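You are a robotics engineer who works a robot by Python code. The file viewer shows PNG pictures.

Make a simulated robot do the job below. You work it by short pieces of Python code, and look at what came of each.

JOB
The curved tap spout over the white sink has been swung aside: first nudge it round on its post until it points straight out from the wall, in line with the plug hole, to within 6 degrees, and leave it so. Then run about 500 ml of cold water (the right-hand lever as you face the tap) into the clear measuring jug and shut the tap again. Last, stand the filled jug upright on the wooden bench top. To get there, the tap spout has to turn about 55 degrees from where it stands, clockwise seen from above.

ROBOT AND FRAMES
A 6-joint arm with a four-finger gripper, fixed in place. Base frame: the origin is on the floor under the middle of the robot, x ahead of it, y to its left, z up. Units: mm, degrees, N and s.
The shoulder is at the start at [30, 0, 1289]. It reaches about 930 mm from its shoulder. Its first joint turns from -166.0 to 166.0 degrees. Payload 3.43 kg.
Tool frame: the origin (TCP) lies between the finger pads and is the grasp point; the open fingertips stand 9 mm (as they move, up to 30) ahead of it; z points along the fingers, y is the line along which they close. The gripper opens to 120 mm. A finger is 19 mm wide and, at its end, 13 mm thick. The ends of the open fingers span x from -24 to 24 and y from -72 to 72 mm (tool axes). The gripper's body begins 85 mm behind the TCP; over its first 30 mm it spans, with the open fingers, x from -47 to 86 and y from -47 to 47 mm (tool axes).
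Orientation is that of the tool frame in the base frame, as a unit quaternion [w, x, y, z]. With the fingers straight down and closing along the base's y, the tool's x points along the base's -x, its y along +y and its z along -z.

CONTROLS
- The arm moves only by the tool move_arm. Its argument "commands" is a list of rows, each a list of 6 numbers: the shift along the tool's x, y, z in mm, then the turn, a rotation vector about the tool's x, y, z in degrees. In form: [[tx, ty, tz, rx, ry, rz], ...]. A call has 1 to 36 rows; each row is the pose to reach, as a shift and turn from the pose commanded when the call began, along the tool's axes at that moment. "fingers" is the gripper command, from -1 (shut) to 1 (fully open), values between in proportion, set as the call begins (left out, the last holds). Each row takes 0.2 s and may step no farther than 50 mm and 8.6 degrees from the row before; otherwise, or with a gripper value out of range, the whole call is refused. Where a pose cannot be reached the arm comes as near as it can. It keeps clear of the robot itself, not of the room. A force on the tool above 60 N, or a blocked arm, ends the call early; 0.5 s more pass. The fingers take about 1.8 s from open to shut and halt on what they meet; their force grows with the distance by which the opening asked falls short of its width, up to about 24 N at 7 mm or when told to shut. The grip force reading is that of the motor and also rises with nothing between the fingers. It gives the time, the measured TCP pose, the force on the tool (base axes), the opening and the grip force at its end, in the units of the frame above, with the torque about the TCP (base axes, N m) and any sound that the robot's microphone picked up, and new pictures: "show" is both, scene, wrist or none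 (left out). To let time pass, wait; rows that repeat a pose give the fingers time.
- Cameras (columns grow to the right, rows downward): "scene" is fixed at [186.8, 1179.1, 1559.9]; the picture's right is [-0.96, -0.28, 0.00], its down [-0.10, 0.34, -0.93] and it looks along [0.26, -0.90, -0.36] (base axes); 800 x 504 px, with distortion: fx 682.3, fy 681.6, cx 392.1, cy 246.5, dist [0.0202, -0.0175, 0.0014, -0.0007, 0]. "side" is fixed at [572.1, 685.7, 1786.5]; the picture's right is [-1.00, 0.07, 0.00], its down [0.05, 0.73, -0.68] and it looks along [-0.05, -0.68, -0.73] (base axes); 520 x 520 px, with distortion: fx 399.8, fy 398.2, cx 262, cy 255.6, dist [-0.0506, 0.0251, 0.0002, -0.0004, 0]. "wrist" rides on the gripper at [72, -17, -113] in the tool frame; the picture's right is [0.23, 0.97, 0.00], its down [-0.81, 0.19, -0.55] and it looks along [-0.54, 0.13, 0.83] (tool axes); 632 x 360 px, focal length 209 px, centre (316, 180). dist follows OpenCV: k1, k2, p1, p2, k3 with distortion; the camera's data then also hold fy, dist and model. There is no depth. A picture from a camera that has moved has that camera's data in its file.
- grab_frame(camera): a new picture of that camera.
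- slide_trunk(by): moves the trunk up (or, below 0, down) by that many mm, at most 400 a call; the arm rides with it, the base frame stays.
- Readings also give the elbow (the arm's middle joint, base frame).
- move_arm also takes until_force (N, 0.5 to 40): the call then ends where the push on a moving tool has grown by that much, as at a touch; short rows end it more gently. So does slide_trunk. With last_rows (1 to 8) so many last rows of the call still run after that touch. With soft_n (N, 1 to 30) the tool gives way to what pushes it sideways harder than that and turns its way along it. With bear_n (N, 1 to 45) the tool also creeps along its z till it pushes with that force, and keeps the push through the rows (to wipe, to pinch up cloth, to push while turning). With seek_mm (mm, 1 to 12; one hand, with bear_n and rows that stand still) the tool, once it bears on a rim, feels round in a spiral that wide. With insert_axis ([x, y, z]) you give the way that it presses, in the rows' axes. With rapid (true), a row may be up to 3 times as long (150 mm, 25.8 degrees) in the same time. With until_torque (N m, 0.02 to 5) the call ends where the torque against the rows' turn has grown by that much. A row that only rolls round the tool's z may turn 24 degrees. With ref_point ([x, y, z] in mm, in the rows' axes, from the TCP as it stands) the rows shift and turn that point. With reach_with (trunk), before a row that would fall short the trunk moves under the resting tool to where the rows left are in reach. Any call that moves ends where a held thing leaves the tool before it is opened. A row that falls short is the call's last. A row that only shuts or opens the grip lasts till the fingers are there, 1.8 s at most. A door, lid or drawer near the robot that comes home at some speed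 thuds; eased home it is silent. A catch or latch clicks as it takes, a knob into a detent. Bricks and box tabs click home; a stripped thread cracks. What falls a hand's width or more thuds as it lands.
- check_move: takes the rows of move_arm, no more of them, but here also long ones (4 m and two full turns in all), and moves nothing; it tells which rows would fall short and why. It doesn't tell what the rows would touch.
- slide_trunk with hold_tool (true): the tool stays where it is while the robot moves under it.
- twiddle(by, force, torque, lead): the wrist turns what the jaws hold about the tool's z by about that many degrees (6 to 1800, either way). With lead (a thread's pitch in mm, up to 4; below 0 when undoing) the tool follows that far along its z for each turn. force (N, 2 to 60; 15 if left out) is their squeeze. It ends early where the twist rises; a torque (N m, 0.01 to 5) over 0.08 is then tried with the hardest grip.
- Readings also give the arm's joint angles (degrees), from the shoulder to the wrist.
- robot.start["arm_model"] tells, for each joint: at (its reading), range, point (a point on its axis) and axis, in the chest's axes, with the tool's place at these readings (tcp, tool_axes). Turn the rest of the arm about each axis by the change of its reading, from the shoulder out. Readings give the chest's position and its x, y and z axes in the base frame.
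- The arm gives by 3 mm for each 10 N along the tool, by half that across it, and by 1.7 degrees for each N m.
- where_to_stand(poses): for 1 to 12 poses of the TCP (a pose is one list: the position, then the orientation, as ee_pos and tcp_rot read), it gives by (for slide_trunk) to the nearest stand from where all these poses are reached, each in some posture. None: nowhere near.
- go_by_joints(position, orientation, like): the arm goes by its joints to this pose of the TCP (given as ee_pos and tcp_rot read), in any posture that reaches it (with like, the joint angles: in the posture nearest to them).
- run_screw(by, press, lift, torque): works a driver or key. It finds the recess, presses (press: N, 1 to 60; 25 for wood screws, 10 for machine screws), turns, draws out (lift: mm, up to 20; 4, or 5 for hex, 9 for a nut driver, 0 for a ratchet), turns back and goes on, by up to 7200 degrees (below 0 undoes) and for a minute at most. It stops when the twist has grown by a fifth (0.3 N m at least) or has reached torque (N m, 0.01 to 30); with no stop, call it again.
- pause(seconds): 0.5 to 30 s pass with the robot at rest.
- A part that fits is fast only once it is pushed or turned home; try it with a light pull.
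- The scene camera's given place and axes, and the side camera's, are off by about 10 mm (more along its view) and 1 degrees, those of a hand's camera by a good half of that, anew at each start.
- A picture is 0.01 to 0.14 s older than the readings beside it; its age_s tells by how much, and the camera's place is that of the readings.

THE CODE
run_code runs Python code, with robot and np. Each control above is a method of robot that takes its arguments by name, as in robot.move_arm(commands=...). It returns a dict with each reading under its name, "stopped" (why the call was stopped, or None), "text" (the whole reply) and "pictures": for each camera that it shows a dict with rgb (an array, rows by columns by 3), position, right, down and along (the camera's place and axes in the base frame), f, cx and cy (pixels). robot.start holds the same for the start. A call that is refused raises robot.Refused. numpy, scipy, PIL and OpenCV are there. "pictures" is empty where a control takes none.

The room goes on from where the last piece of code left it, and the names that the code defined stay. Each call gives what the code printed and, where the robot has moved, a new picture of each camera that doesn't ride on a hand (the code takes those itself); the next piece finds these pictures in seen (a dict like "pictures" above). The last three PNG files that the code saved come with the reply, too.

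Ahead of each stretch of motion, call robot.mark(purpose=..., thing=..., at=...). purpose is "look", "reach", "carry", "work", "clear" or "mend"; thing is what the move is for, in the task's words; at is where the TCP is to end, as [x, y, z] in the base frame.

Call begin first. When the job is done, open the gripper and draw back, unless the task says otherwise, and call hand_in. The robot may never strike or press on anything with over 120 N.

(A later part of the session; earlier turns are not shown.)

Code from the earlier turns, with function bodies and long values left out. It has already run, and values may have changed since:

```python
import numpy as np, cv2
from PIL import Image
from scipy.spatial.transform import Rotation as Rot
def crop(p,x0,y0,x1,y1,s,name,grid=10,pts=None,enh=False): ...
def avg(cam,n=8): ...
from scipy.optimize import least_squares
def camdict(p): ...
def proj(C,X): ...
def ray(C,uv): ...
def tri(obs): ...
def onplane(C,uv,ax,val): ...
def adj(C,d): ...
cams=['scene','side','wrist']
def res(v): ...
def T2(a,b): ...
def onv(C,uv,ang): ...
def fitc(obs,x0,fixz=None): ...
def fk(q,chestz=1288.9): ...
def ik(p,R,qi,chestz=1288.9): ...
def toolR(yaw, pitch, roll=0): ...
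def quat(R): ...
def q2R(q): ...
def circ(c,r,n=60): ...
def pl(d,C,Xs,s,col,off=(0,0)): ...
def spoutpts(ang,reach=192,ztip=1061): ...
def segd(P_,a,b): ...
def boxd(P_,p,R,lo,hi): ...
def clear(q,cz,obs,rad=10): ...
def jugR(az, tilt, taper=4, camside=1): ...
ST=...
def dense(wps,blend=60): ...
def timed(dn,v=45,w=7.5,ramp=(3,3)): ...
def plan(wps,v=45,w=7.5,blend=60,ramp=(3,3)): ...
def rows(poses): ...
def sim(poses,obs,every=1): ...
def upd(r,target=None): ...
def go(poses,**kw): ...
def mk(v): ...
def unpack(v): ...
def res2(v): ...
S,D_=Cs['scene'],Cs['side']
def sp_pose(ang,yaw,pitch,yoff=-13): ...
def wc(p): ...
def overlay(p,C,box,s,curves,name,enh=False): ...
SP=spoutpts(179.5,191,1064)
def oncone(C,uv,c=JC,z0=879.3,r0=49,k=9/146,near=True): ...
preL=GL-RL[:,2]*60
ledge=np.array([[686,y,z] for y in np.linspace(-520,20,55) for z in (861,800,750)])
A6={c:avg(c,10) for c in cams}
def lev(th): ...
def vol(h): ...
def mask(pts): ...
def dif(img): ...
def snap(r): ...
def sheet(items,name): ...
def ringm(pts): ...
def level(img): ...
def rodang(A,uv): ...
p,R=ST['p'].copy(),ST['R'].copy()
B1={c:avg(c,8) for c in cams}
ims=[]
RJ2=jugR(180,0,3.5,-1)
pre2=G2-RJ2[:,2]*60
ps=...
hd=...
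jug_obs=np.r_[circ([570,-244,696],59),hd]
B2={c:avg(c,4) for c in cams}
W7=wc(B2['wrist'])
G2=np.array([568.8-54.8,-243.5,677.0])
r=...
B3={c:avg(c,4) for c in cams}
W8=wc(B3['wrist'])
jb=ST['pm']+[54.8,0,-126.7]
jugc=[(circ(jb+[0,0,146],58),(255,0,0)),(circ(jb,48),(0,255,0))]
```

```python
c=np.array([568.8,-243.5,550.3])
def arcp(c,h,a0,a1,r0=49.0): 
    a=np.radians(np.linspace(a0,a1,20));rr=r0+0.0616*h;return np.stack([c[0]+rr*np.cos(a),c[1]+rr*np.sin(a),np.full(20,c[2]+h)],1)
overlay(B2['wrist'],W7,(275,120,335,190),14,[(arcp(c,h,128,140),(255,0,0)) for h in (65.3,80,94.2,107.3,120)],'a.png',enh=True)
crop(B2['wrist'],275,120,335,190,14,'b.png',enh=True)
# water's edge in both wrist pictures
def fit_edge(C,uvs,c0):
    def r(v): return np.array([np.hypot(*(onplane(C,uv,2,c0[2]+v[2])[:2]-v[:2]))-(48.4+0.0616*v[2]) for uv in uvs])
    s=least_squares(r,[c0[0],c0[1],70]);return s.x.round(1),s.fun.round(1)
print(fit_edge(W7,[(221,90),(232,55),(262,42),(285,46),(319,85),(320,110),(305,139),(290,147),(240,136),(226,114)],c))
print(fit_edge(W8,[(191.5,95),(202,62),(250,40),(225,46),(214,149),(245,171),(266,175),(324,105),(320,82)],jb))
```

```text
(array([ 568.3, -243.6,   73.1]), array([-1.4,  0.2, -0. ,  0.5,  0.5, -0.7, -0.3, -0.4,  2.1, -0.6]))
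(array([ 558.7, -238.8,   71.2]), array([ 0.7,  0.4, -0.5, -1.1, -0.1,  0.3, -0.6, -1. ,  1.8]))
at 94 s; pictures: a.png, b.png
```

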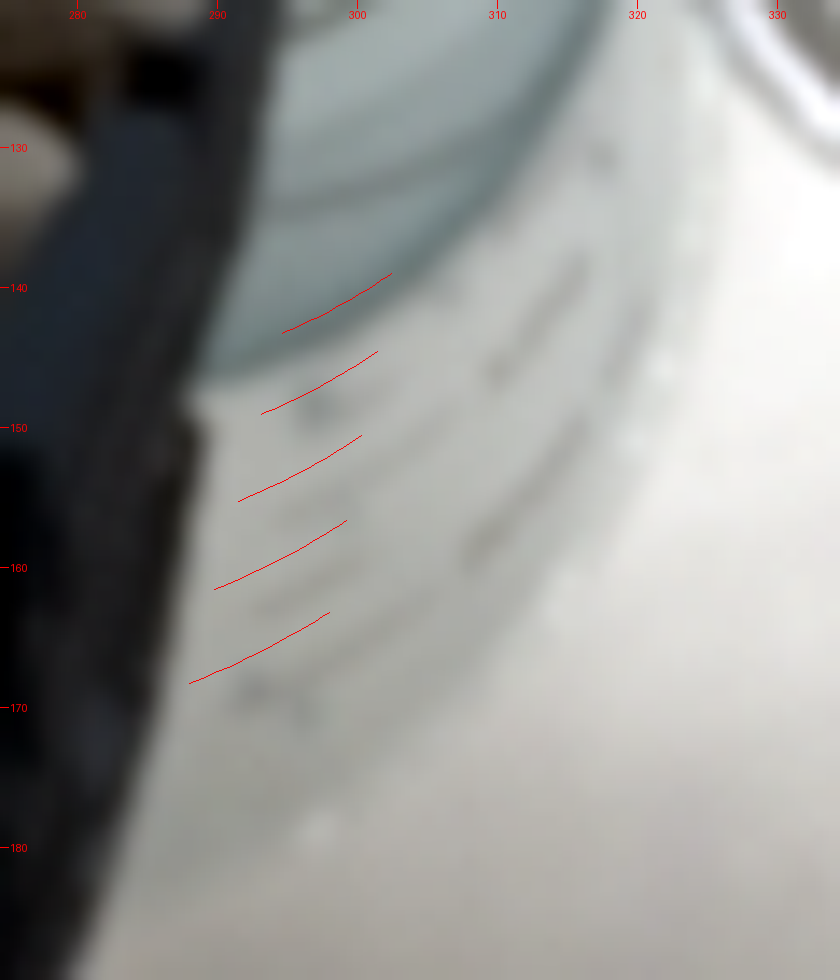

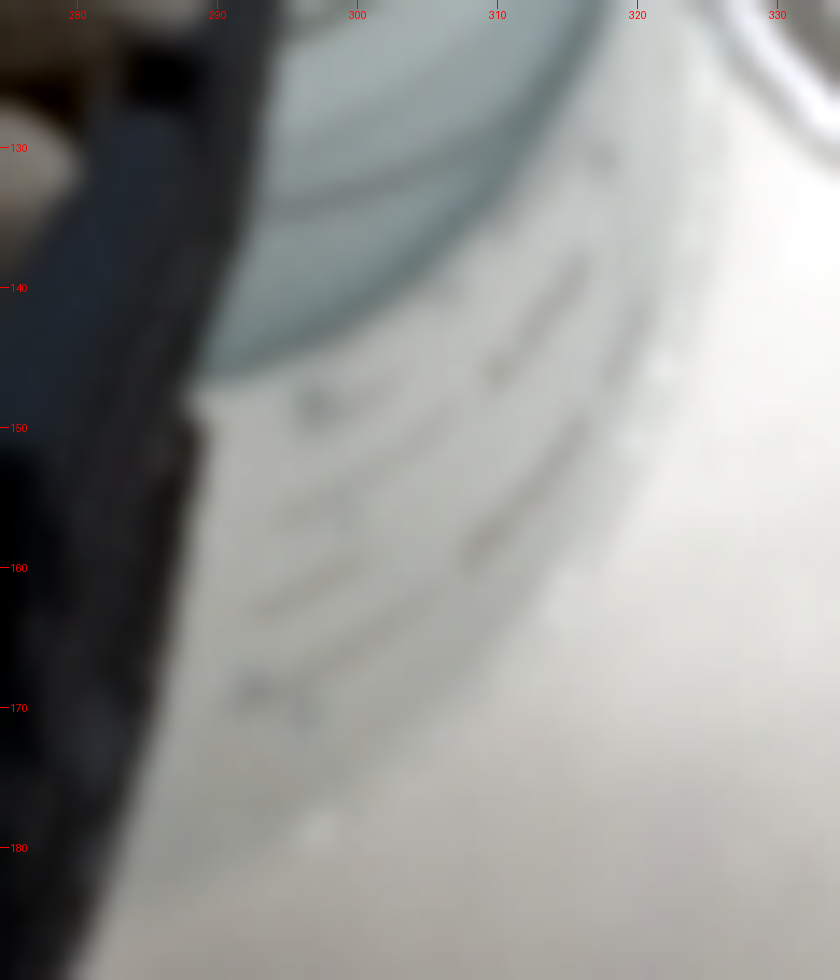

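```python
ST['p'],ST['R']=ST['pm'].copy(),ST['Rm'].copy()
lip=onplane(W8,(160,220),2,jb[2]+144);print('lip',lip-jb,np.degrees(np.arctan2(*(lip-jb)[[1,0]])))
print('handle',[np.degrees(np.arctan2(*(onplane(W7,uv,2,690)-c)[[1,0]]))%360 for uv in [(287,45),(313,65),(317,0),(345,28)]])
LIPT=RJ2.T@np.array([53+72*np.cos(np.radians(60)),72*np.sin(np.radians(60)),18])
def pour(th,yaw=0,L=(480,-250,665),az=56):
    a=np.radians(az);ax=np.array([-np.sin(a),np.cos(a),0])
    R=Rot.from_euler('z',yaw,degrees=True).as_matrix()@Rot.from_rotvec(ax*np.radians(th)).as_matrix()@RJ2
    return np.array(L)-R@LIPT,R
JP=np.r_[circ([54.8,0,-127],49,24),circ([54.8,0,19],59,24),[[54.8-50,-87,19],[54.8-50,-87,-100]]]@RJ2
for yaw in (0,25):
    q=ST['q']
    for th in (15,30,41,50,57):
        p,R=pour(th,yaw,(480,-250,665+max(0,41-th)*1.4));q,e=ik(p,R,q,ST['cz']);J=p+JP@R.T
        print(yaw,th,p.round(0),q.round(0),round(e,1),fk(q,ST['cz'])[2][5].round(0),clear(q,ST['cz'],SP),J.min(0).round(0),J.max(0).round(0))
```

```text
lip [ 32.71293694  51.74307166 144.        ] 57.69816072776137
handle [np.float64(249.73740200495325), np.float64(231.61950865705703), np.float64(247.28673350935748), np.float64(233.7477742496505)]
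0 15 [ 390. -313.  710.] [ 34.  89.   0.  79. -54.  16. -72.] 0.0 [ 411. -260.  952.] {'fore': 103, 'wrist': 119, 'neck': 133, 'body': 229, 'cam': 236} [ 378. -420.  567.] [ 506. -253.  747.]
0 30 [ 394. -309.  716.] [ 26.  92.   0.  74. -65.  31. -56.] 0.0 [ 448. -205.  934.] {'fore': 83, 'wrist': 98, 'neck': 122, 'body': 220, 'cam': 217} [ 364. -429.  566.] [ 508. -250.  767.]
0 41 [ 398. -302.  718.] [ 20.  97.   0.  67. -63.  44. -54.] 0.0 [ 475. -165.  910.] {'fore': 91, 'wrist': 114, 'neck': 141, 'body': 225, 'cam': 201} [ 357. -429.  570.] [ 510. -248.  778.]
0 50 [ 404. -294.  731.] [ 16. 100.   0.  60. -61.  55. -55.] 0.0 [ 496. -134.  897.] {'fore': 107, 'wrist': 132, 'neck': 159, 'body': 222, 'cam': 183} [ 354. -424.  589.] [ 513. -246.  797.]
0 57 [ 408. -287.  740.] [ 13. 104.   0.  53. -60.  64. -56.] 0.0 [ 511. -111.  882.] {'fore': 125, 'wrist': 153, 'neck': 180, 'body': 221, 'cam': 173} [ 353. -422.  605.] [ 516. -243.  809.]
25 15 [ 426. -345.  710.] [  36.   90.    0.   72.  -50.   13. -104.] 0.0 [ 422. -288.  952.] {'fore': 101, 'wrist': 121, 'neck': 129, 'body': 220, 'cam': 227} [ 417. -445.  567.] [ 534. -261.  747.]
25 30 [ 426. -340.  716.] [ 29.  92.   0.  76. -91.  25. -56.] 0.0 [ 432. -223.  934.] {'fore': 91, 'wrist': 102, 'neck': 130, 'body': 216, 'cam': 203} [ 417. -457.  566.] [ 536. -260.  767.]
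25 41 [ 428. -331.  718.] [ 23.  95.   0.  74. -95.  37. -47.] 0.0 [ 440. -175.  910.] {'fore': 102, 'wrist': 128, 'neck': 154, 'body': 225, 'cam': 192} [ 415. -456.  570.] [ 537. -258.  778.]
25 50 [ 429. -322.  731.] [ 18.  97.   0.  73. -94.  47. -44.] 0.0 [ 446. -138.  897.] {'fore': 119, 'wrist': 152, 'neck': 177, 'body': 225, 'cam': 178} [ 413. -450.  589.] [ 538. -257.  797.]
25 57 [ 431. -313.  740.] [ 15.  99.   0.  71. -93.  54. -44.] 0.0 [ 450. -111.  882.] {'fore': 136, 'wrist': 176, 'neck': 199, 'body': 229, 'cam': 172} [ 413. -442.  605.] [ 539. -255.  809.]
at 94 s; pictures: none, as the robot has not moved
```

```python
LP=(480,-250,680)
ps=plan([pour(41,0,LP)],v=20,w=3.4,ramp=(4,5));sim(ps,SP)
print([round((p+JP@R.T)[:,2].min()) for p,R in ps])
print(robot.check_move(commands=rows(ps))['text'])
robot.mark(purpose='mend',thing='measuring jug',at=list(map(float,ps[-1][0])))
r=go(ps);print(ps[-1][0],np.round(quat(ps[-1][1]),3))
r=robot.pause(seconds=1.0);print(r['mean force'],r['torque'])
B4={c:avg(c,2) for c in cams}
crop(B4['wrist'],60,0,460,300,3,'a.png',enh=True);crop(B4['side'],220,220,330,330,8,'b.png')
```

```text
17 rows; ik err 0.0 max dq 8.7 end q [ 20.  94.   0.  70. -64.  44. -53.] {'fore': 43, 'wrist': 62, 'neck': 76, 'body': 189, 'cam': 187}
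[578, 577, 576, 575, 573, 573, 572, 572, 573, 574, 576, 578, 580, 582, 584, 585, 585]
every row is in reach
t: 97.3
ee_pos: [398.7, -301.5, 731.0]
tcp_rot: [0.322, 0.672, -0.661, 0.089]
force: [0.6, -0.7, -6.1]
torque: [0.3, 0.15, 0.0]
finger_gap: 8.4
gripper_force: 23.7
joint angles: [20.4, 93.7, 0.0, 70.8, -64.4, 43.6, -52.5]
elbow: [357.5, -121.6, 1227.0]
joints allow a turn about the tool's z of: [220.0, -120.0]
trunk travel left (down, up): [-200.0, 240.0]
chest position: [-0.0, -0.9, 1289.6]
chest axes: [[1.0, 0.0, -0.0004], [0.0, 1.0, 0.0002], [0.0004, -0.0002, 1.0]]
[ 398.31343442 -301.51121666  732.98018084] [ 0.323  0.673 -0.66   0.087]
[0.11, 0.05, -6.95] [0.32, 0.15, 0.01]
at 98 s; pictures: scene, side, a.png, b.png
```

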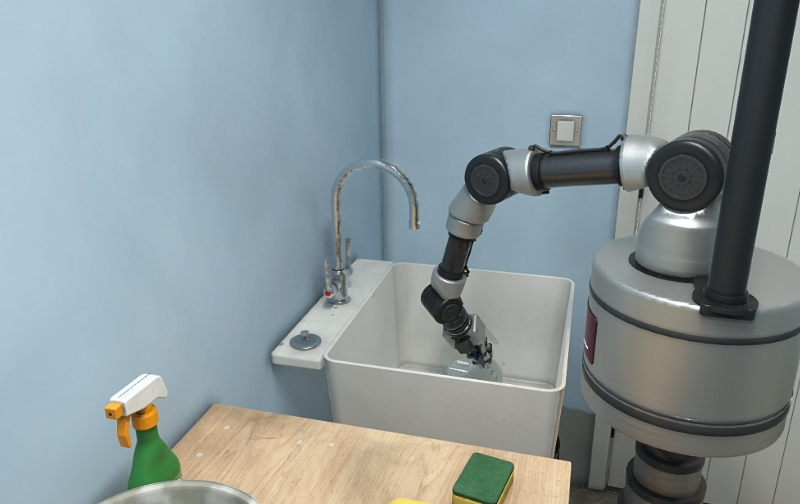

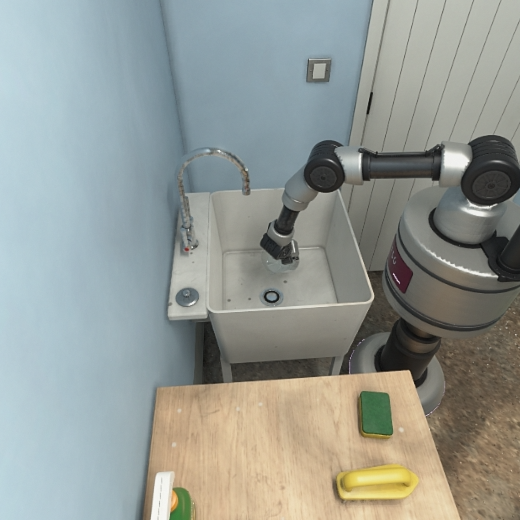

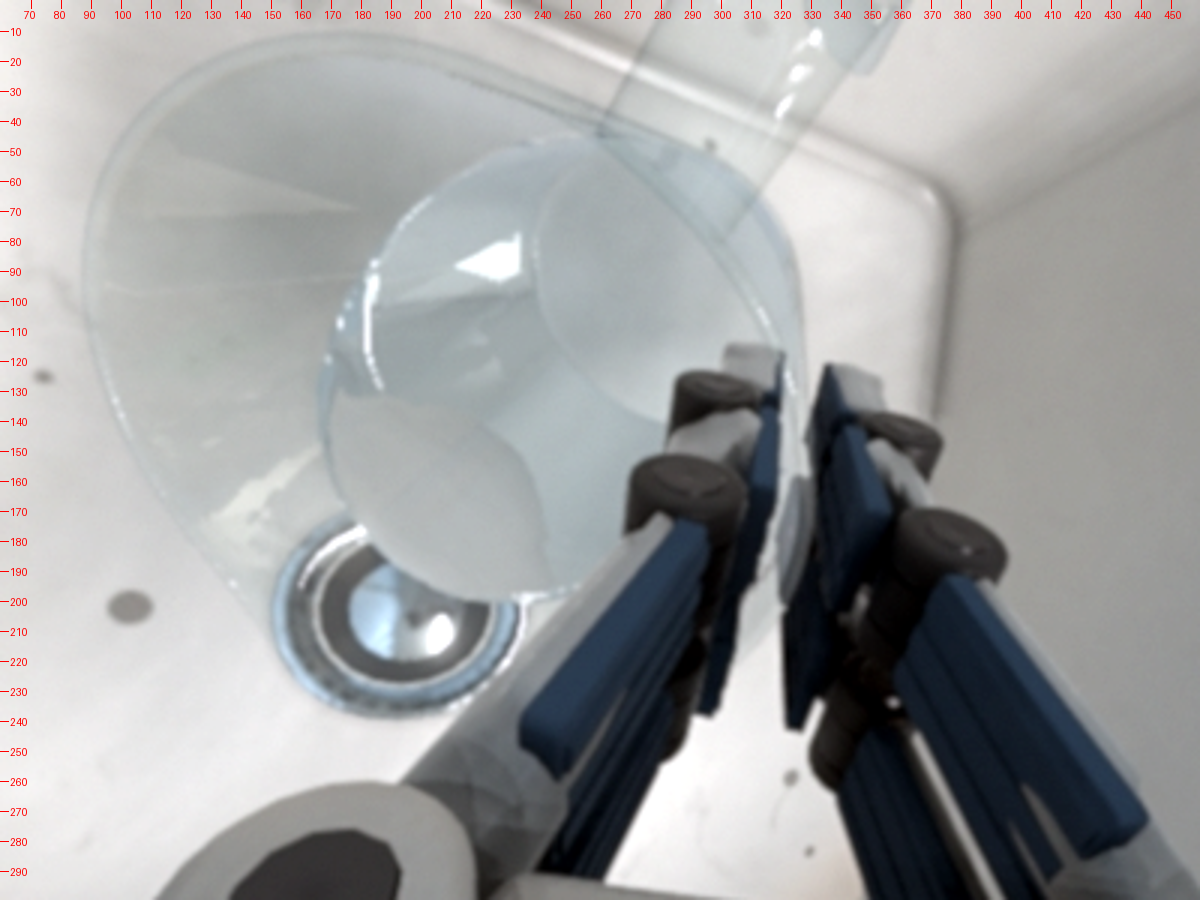

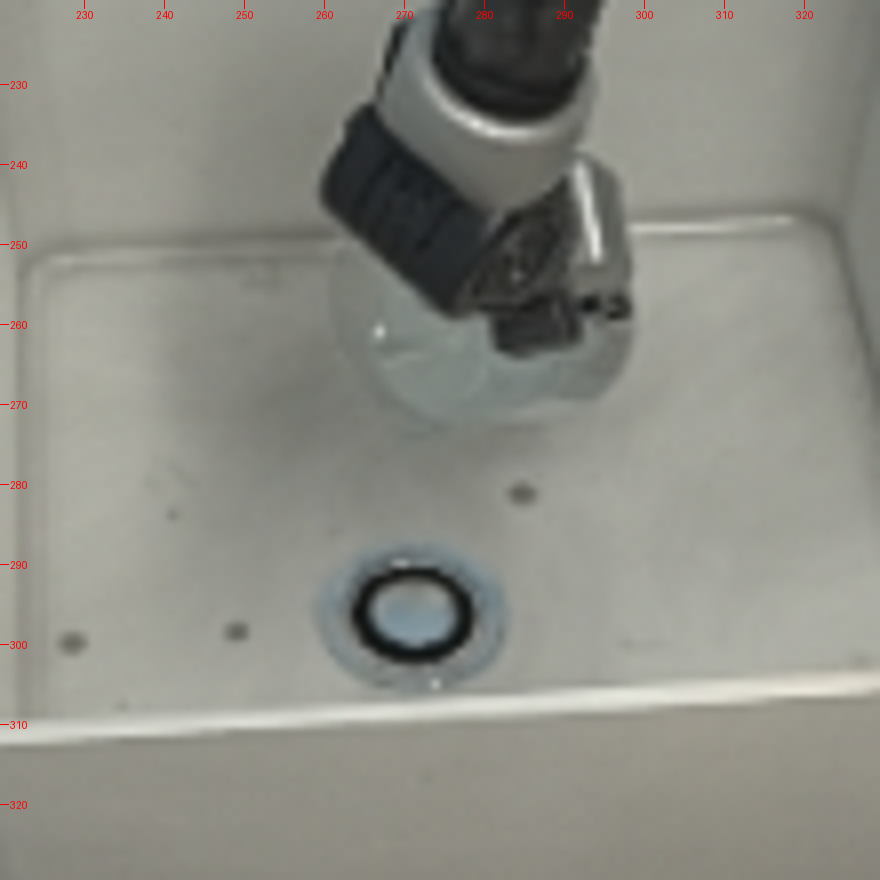

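```python
def tilt(th,w=1.3,hold=1.0):
    global TP
    n=max(1,int(np.ceil(abs(th-TP)/w)));ps=[pour(t,0,LP) for t in np.linspace(TP,th,n+1)[1:]]
    r=robot.move_arm(commands=rows(ps));upd(r,ps[-1]);TP=th
    r=robot.pause(seconds=hold);print(th,r['t'],r['mean force'],r['torque'],r['finger_gap'],[l for l in r['text'].split('\n') if 'sound' in l or 'hear' in l]);return r
TP=41
r=tilt(47)
B5={c:robot.grab_frame(camera=c)['pictures'][c] for c in ('wrist','side')}
crop(B5['wrist'],100,100,300,280,6,'a.png',enh=True);crop(B5['side'],240,235,310,315,10,'b.png')
```

```text
47 100.8 [-0.4, 0.06, -6.91] [0.33, 0.15, -0.02] 8.4 []
at 101 s; pictures: scene, side, a.png, b.png
```

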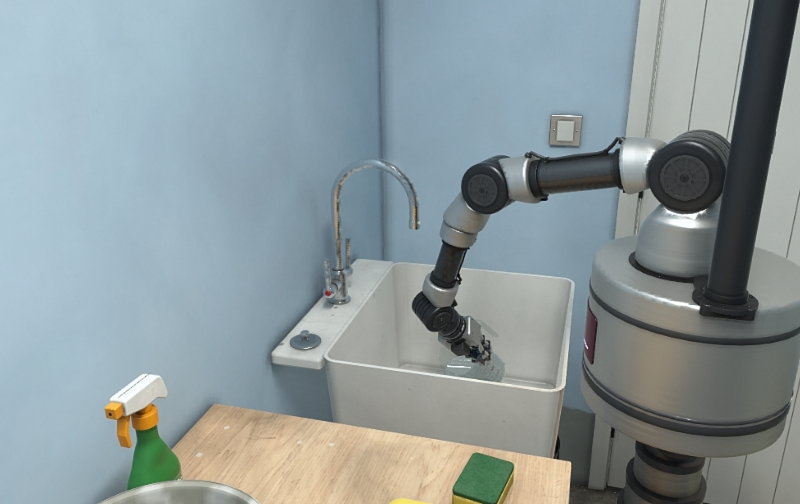

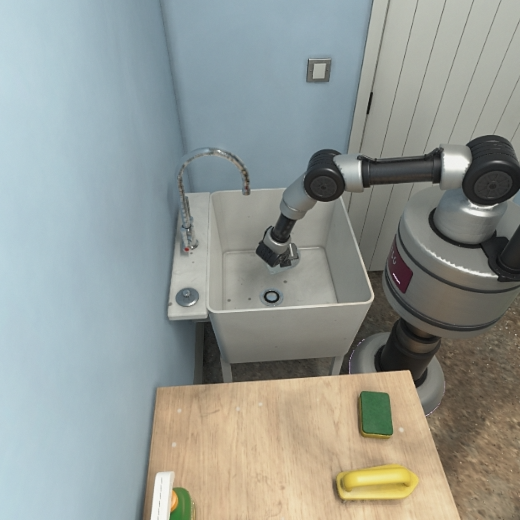

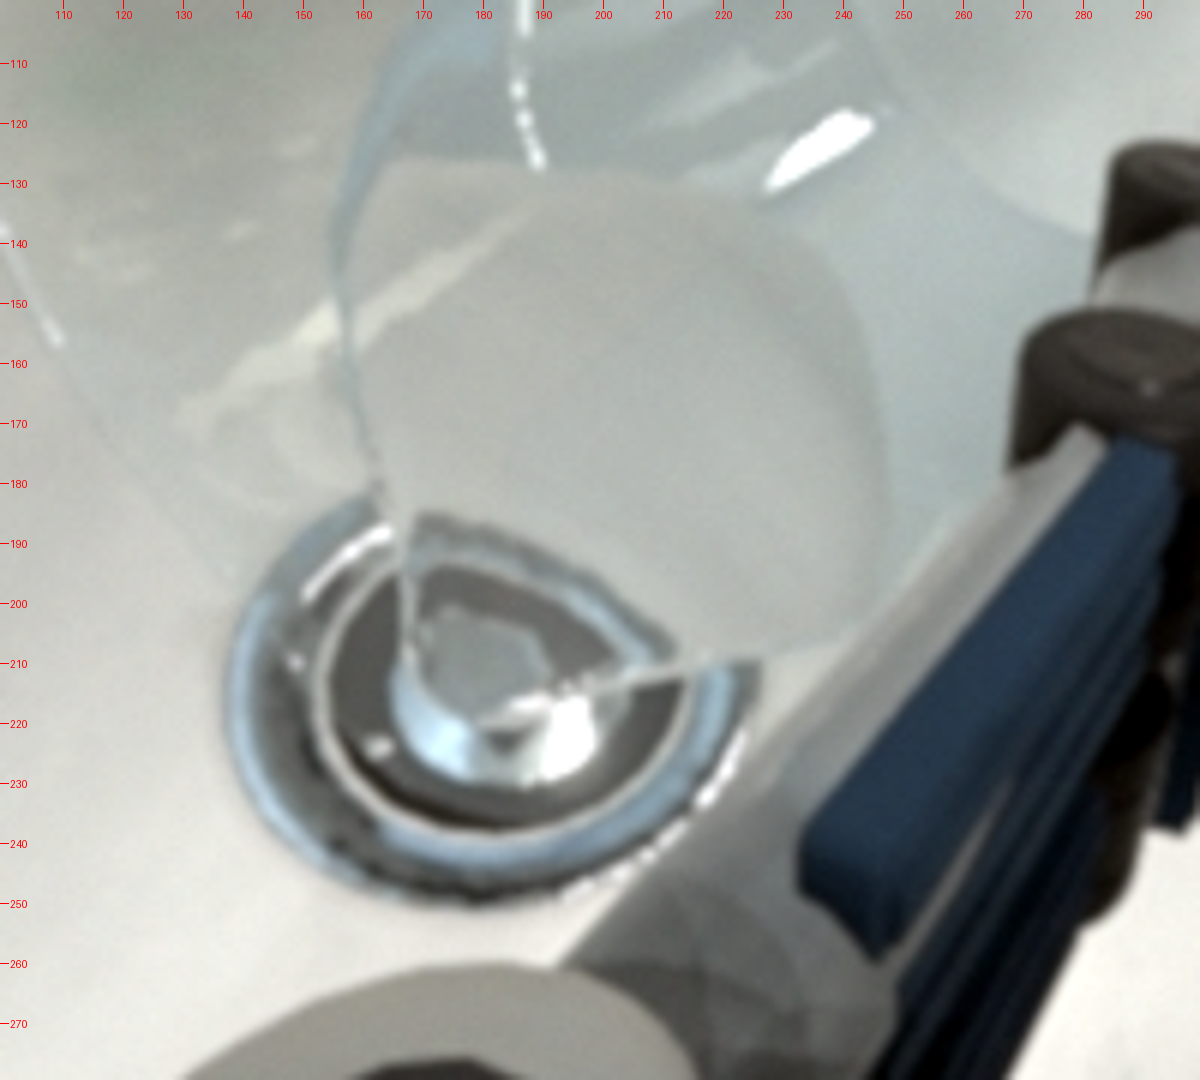

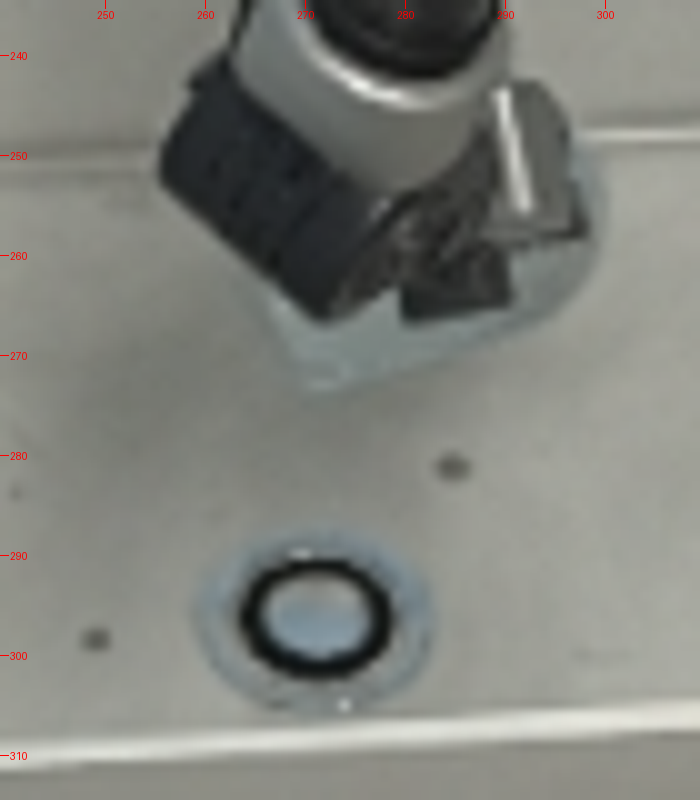

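```python
r=tilt(50,w=0.8,hold=1.2)
B5={c:robot.grab_frame(camera=c)['pictures'][c] for c in ('wrist','side')}
crop(B5['wrist'],100,120,300,300,6,'a.png',enh=True);crop(B5['side'],240,235,310,315,10,'b.png',enh=True)
```

```text
50 103.2 [-0.09, -0.06, -6.88] [0.37, 0.12, -0.01] 8.4 []
at 103 s; pictures: scene, side, a.png, b.png
```

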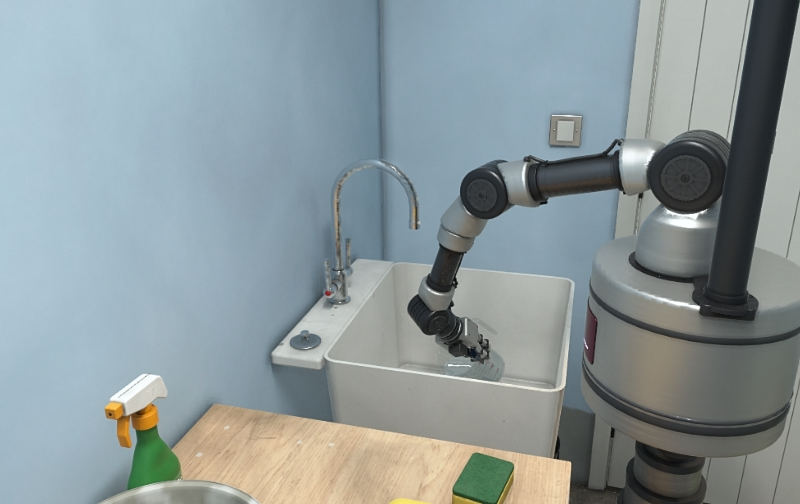

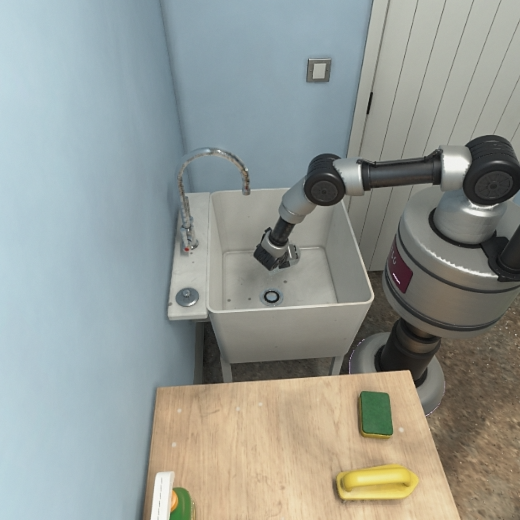

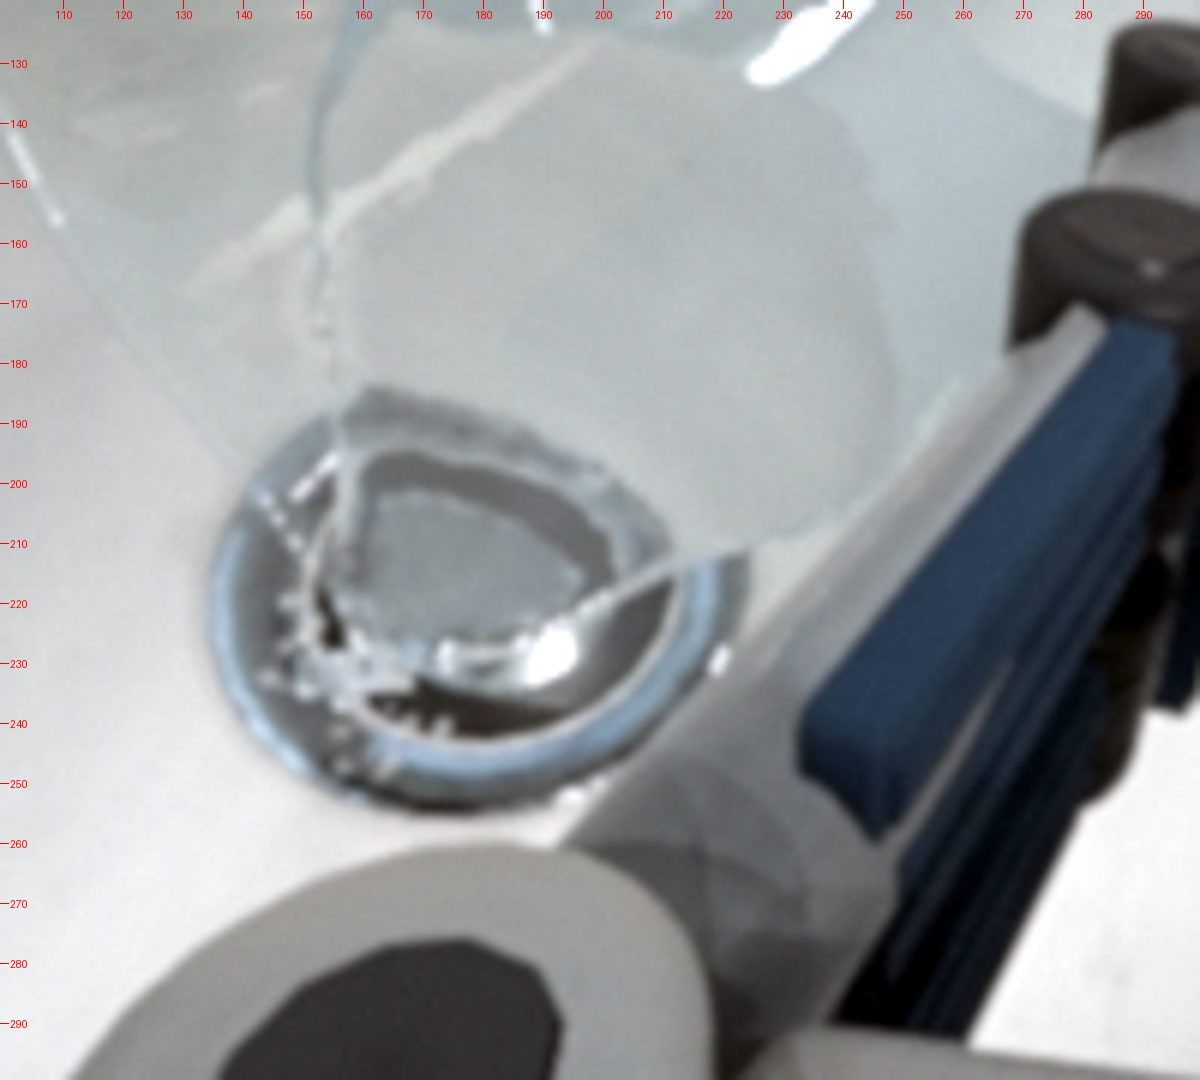

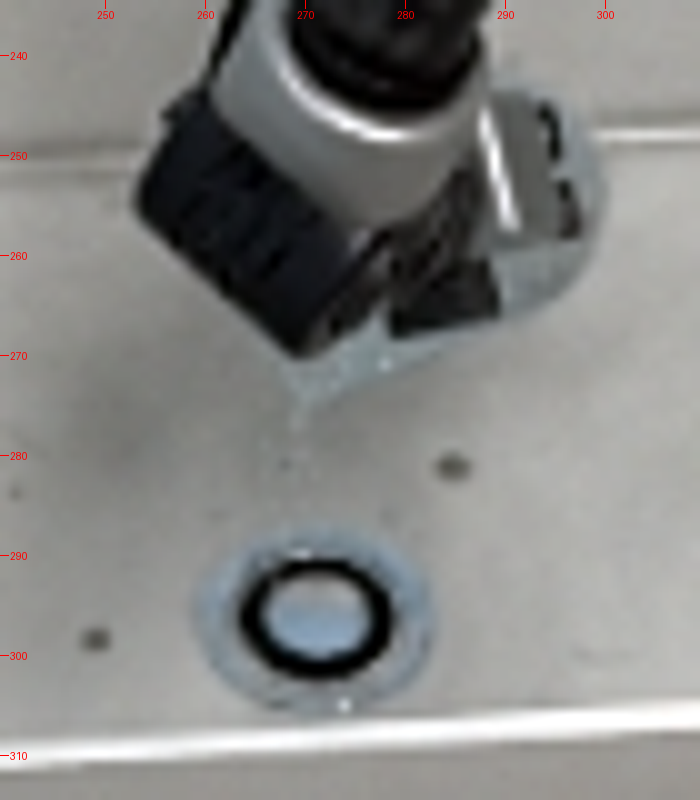

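```python
r=tilt(51.6,w=0.8,hold=1.0);Wt=[-r['mean force'][2]]
for k in range(9):
    if Wt[-1]<6.35 or (len(Wt)>1 and np.mean(Wt[-2:])<6.53): break
    if k==4: r=tilt(52.4,w=0.8,hold=1.0)
    else: r=robot.pause(seconds=1.0);print(r['t'],r['mean force'])
    Wt.append(-r['mean force'][2])
r=tilt(45,w=2.0,hold=2.0)
B5={c:robot.grab_frame(camera=c)['pictures'][c] for c in ('wrist','side')}
crop(B5['wrist'],60,0,460,300,3,'a.png',enh=True)
```

```text
51.6 109.3 [-0.04, 0.12, -6.34] [0.33, 0.13, -0.04] 8.4 []
45 112.8 [-0.08, 0.04, -6.46] [0.31, 0.12, 0.02] 8.4 []
at 113 s; pictures: scene, side, a.png
```

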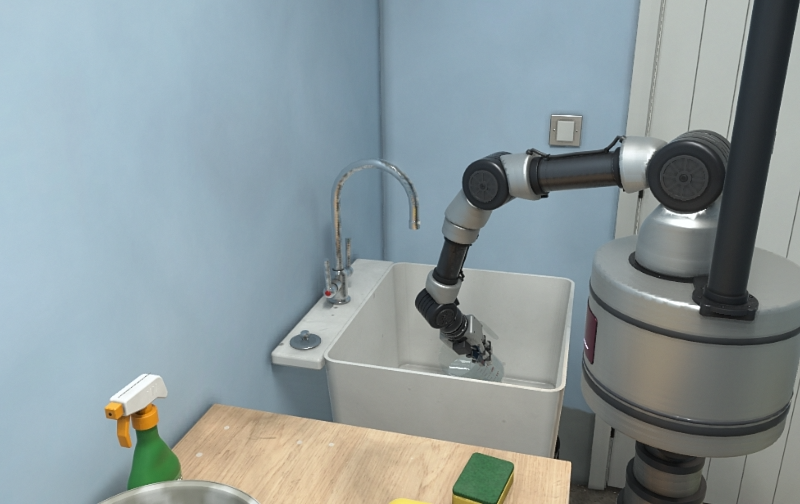

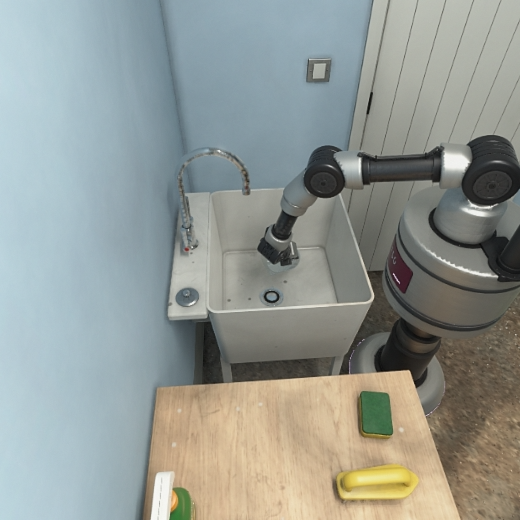

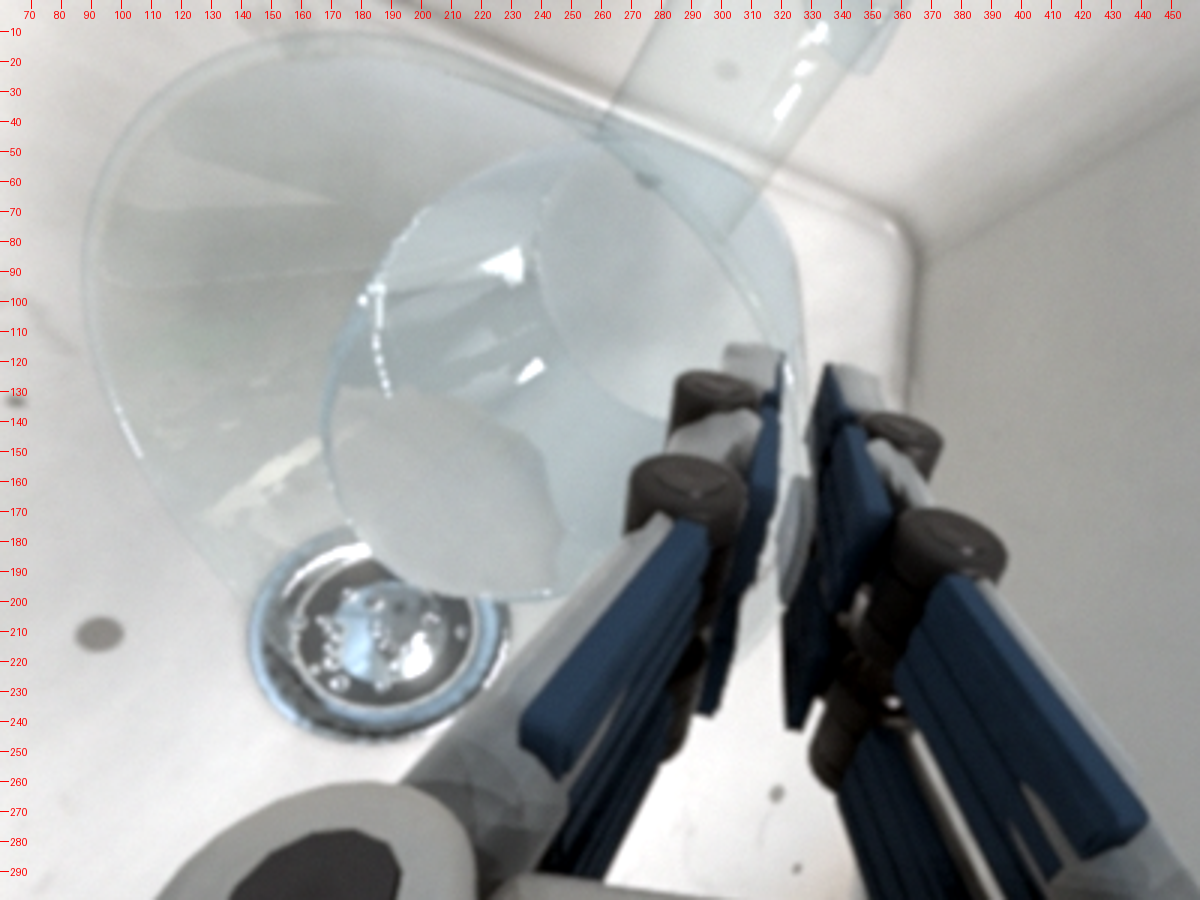

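```python
RU=Rot.from_euler('y',-1.5,degrees=True).as_matrix()@RJ2
HB=np.array([536,375,1024.])
ps=plan([([405,-200,810],RU,70),([410,-130,1065],RU,70),([500,230,1072],RU,80),([534,368,1060],RU,25),(HB,RU)],v=38,w=5.0,ramp=(4,5));sim(ps,SP)
for p,R in ps:
    J=p+JP@R.T;print(p.round(0),'jug y max',J[:,1].max().round(0),'z min',J[:,2].min().round(0),'spout',round(np.linalg.norm(J[:,None]-SP[None],axis=2).min()))
print(robot.check_move(commands=rows(ps))['text'])
for n,uv in dict(bowl=(185,481),bottle=(165,478)).items(): print(n,onplane(S,uv,2,960).round(0))
print('brush',onplane(D_,(337,480),2,900).round(0))
```

```text
34 rows; ik err 0.0 max dq 68.6 end q [-38.  61.   0.  65.  -4.  50. -50.] {'fore': 85, 'wrist': 69, 'neck': 100, 'body': 110, 'cam': 103}
[ 401. -297.  740.] jug y max -245.0 z min 594.0 spout 281
[ 401. -293.  743.] jug y max -240.0 z min 596.0 spout 277
[ 401. -287.  747.] jug y max -232.0 z min 599.0 spout 271
[ 401. -277.  754.] jug y max -221.0 z min 605.0 spout 263
[ 402. -267.  762.] jug y max -209.0 z min 612.0 spout 255
[ 402. -257.  769.] jug y max -197.0 z min 621.0 spout 249
[ 403. -246.  777.] jug y max -186.0 z min 631.0 spout 243
[ 403. -235.  787.] jug y max -174.0 z min 644.0 spout 238
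[ 404. -223.  799.] jug y max -162.0 z min 660.0 spout 234
[ 405. -210.  815.] jug y max -150.0 z min 682.0 spout 231
[ 405. -195.  842.] jug y max -136.0 z min 713.0 spout 208
[ 406. -182.  876.] jug y max -123.0 z min 749.0 spout 175
[ 407. -172.  912.] jug y max -113.0 z min 785.0 spout 144
[ 408. -162.  947.] jug y max -103.0 z min 821.0 spout 116
[ 408. -152.  983.] jug y max -94.0 z min 856.0 spout 93
[ 410. -141. 1018.] jug y max -82.0 z min 891.0 spout 83
[ 414. -119. 1047.] jug y max -60.0 z min 921.0 spout 95
[ 421.  -87. 1063.] jug y max -28.0 z min 936.0 spout 118
[ 430.  -51. 1067.] jug y max 8.0 z min 940.0 spout 149
[ 439.  -15. 1067.] jug y max 44.0 z min 940.0 spout 180
[ 448.   21. 1068.] jug y max 80.0 z min 941.0 spout 206
[ 457.   57. 1069.] jug y max 115.0 z min 942.0 spout 235
[ 466.   92. 1069.] jug y max 151.0 z min 943.0 spout 265
[ 475.  128. 1070.] jug y max 187.0 z min 943.0 spout 297
[ 484.  164. 1071.] jug y max 223.0 z min 944.0 spout 330
[ 493.  200. 1071.] jug y max 259.0 z min 944.0 spout 363
[ 501.  236. 1070.] jug y max 295.0 z min 943.0 spout 398
[ 510.  272. 1068.] jug y max 331.0 z min 941.0 spout 432
[ 519.  308. 1065.] jug y max 367.0 z min 938.0 spout 467
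[ 527.  340. 1062.] jug y max 399.0 z min 936.0 spout 499
[ 533.  363. 1054.] jug y max 422.0 z min 927.0 spout 522
[ 535.  372. 1038.] jug y max 431.0 z min 912.0 spout 531
[ 536.  374. 1028.] jug y max 433.0 z min 901.0 spout 533
[ 536.  375. 1024.] jug y max 434.0 z min 897.0 spout 534
would fall short: row 11 (row 11: the arm can't take that pose from this posture; short by 6.0 mm and 1.0 degrees; another posture of the arm reaches the last pose; with reach_with the robot looks for a place from which the rows are in reach)
bowl [668. 537. 960.]
bottle [697. 538. 960.]
brush [409. 491. 900.]
at 113 s; pictures: scene, side
```

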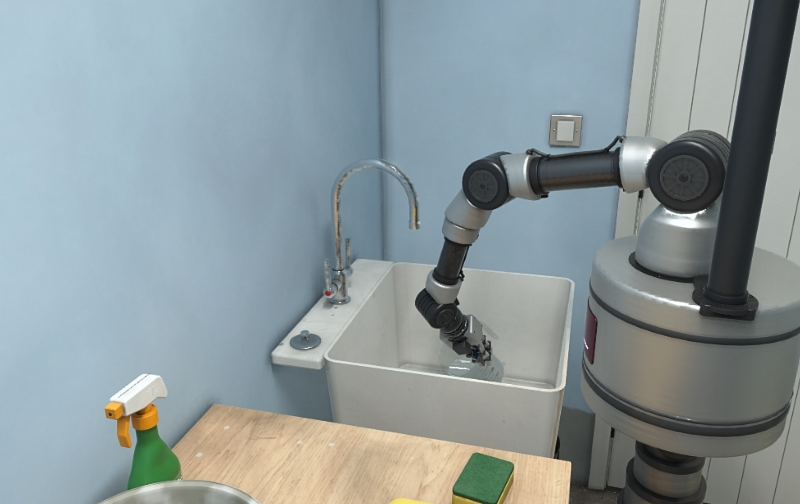

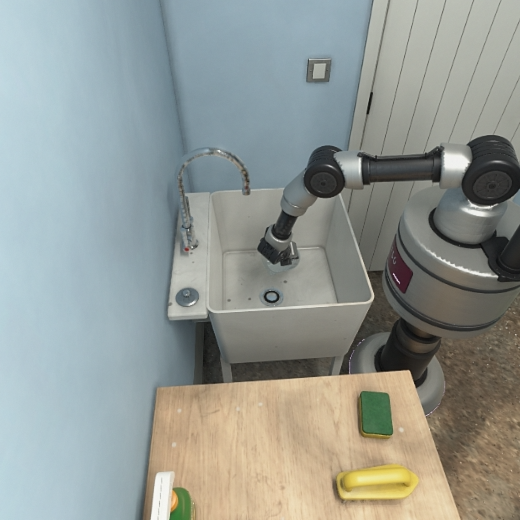

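```python
ps=plan([([405,-215,830],pour(27)[1],70),([420,-115,1068],pour(4)[1],70),([500,230,1072],RU,80),([534,368,1060],RU,25),(HB,RU)],v=38,w=4.0,ramp=(4,5));sim(ps,SP)
q=ST['q']
for p,R in ps[:22]:
    q,e=ik(p,R,q,ST['cz']);J=p+JP@R.T;print(p.round(0),q.round(0),'jug y max',J[:,1].max().round(0),'z min',J[:,2].min().round(0),'spout',round(np.linalg.norm(J[:,None]-SP[None],axis=2).min()))
print(robot.check_move(commands=rows(ps))['text'])
```

```text
30 rows; ik err 0.0 max dq 9.7 end q [-38.  61.   0.  65.  -4.  50. -50.] {'fore': 90, 'wrist': 73, 'neck': 105, 'body': 99, 'cam': 74}
[ 401. -296.  741.] [ 18.  95.   0.  69. -63.  48. -53.] jug y max -244.0 z min 595.0 spout 280
[ 401. -289.  749.] [ 18.  92.   0.  72. -63.  46. -52.] jug y max -237.0 z min 602.0 spout 273
[ 402. -278.  761.] [ 18.  89.   0.  77. -63.  44. -51.] jug y max -225.0 z min 613.0 spout 264
[ 402. -263.  778.] [ 17.  84.   0.  83. -63.  40. -50.] jug y max -207.0 z min 629.0 spout 252
[ 403. -245.  799.] [ 17.  79.   0.  90. -62.  35. -49.] jug y max -188.0 z min 649.0 spout 240
[ 405. -227.  822.] [ 16.  74.   0.  96. -61.  32. -49.] jug y max -169.0 z min 673.0 spout 232
[ 406. -210.  850.] [ 16.  68.   0. 101. -58.  28. -51.] jug y max -150.0 z min 701.0 spout 207
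[ 408. -193.  882.] [ 16.  62.   0. 107. -54.  25. -55.] jug y max -133.0 z min 735.0 spout 176
[ 410. -179.  916.] [ 15.  55.   0. 111. -47.  23. -61.] jug y max -118.0 z min 770.0 spout 145
[ 413. -165.  950.] [ 15.  49.   0. 114. -39.  22. -69.] jug y max -104.0 z min 806.0 spout 117
[ 415. -151.  983.] [ 15.  43.   0. 117. -29.  22. -78.] jug y max -90.0 z min 842.0 spout 95
[ 417. -136. 1017.] [ 15.  38.   0. 119. -19.  24. -88.] jug y max -75.0 z min 879.0 spout 85
[ 421. -114. 1045.] [ 13.  33.   0. 121. -11.  26. -93.] jug y max -53.0 z min 910.0 spout 95
[ 428.  -83. 1063.] [ 10.  30.   0. 121.  -7.  27. -94.] jug y max -23.0 z min 931.0 spout 120
[ 436.  -47. 1069.] [  5.  29.   0. 121.  -5.  28. -91.] jug y max 12.0 z min 938.0 spout 150
[ 444.  -12. 1069.] [  0.  30.   0. 120.  -5.  28. -86.] jug y max 48.0 z min 939.0 spout 181
[ 452.   24. 1070.] [ -4.  30.   0. 118.  -5.  29. -82.] jug y max 83.0 z min 940.0 spout 207
[ 460.   59. 1070.] [ -9.  31.   0. 116.  -4.  30. -77.] jug y max 119.0 z min 941.0 spout 236
[ 469.   95. 1070.] [-13.  33.   0. 113.  -4.  31. -73.] jug y max 154.0 z min 942.0 spout 267
[ 477.  131. 1071.] [-17.  34.   0. 110.  -4.  32. -69.] jug y max 190.0 z min 943.0 spout 299
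[ 485.  166. 1071.] [-21.  36.   0. 106.  -4.  34. -66.] jug y max 226.0 z min 944.0 spout 332
[ 494.  202. 1071.] [-25.  39.   0. 101.  -4.  36. -62.] jug y max 261.0 z min 944.0 spout 365
every row is in reach
at 113 s; pictures: scene, side
```

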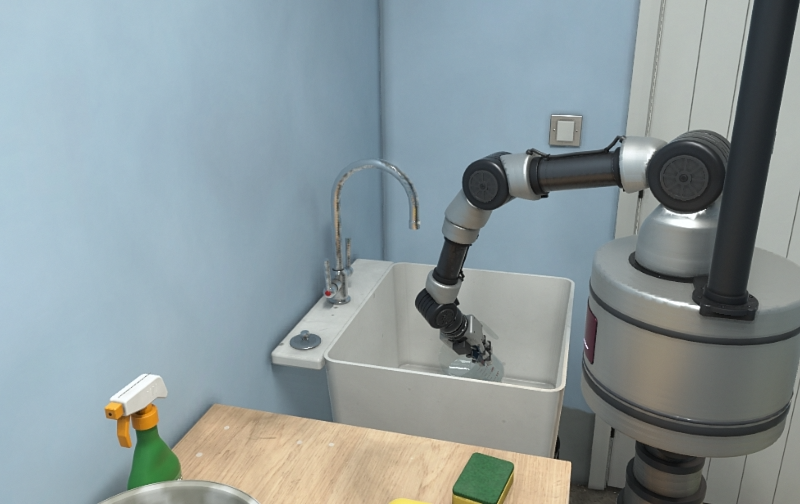

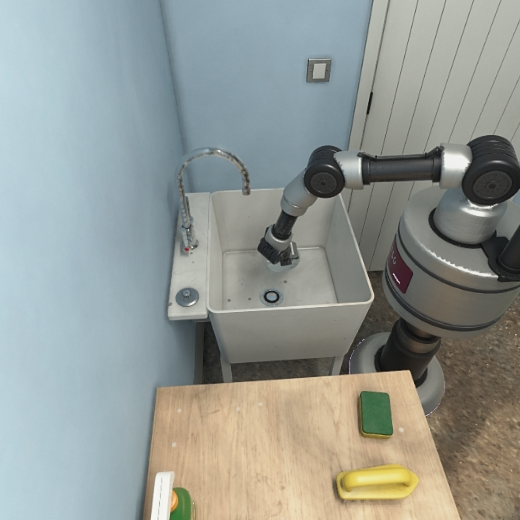

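```python
robot.mark(purpose='carry',thing='measuring jug',at=[536,375,1006])
r=go(ps)
B6={c:avg(c,6) for c in cams};W9=wc(B6['wrist'])
jb=ST['pm']+[53.5,0,-127.5]
jugc=[(circ(jb+[0,0,146],58),(255,0,0)),(circ(jb,48),(0,255,0))]
overlay(B6['scene'],S,(230,330,380,490),6,jugc,'a.png')
overlay(B6['wrist'],W9,(60,0,460,300),3,jugc,'b.png')
```

```text
t: 119.5
ee_pos: [536.4, 376.0, 1020.7]
tcp_rot: [-0.028, 0.707, -0.706, 0.034]
force: [-0.3, -0.2, -7.3]
torque: [0.05, 0.31, -0.02]
finger_gap: 8.4
gripper_force: 24.0
joint angles: [-38.0, 60.9, 0.0, 64.7, -4.6, 50.7, -49.2]
elbow: [289.0, 201.6, 1427.7]
joints allow a turn about the tool's z of: [220.0, -120.0]
trunk travel left (down, up): [-200.0, 240.0]
chest position: [-0.0, -0.4, 1289.6]
chest axes: [[1.0, 0.0, -0.0004], [0.0, 1.0, -0.0002], [0.0004, 0.0002, 1.0]]
at 120 s; pictures: scene, side, a.png, b.png
```

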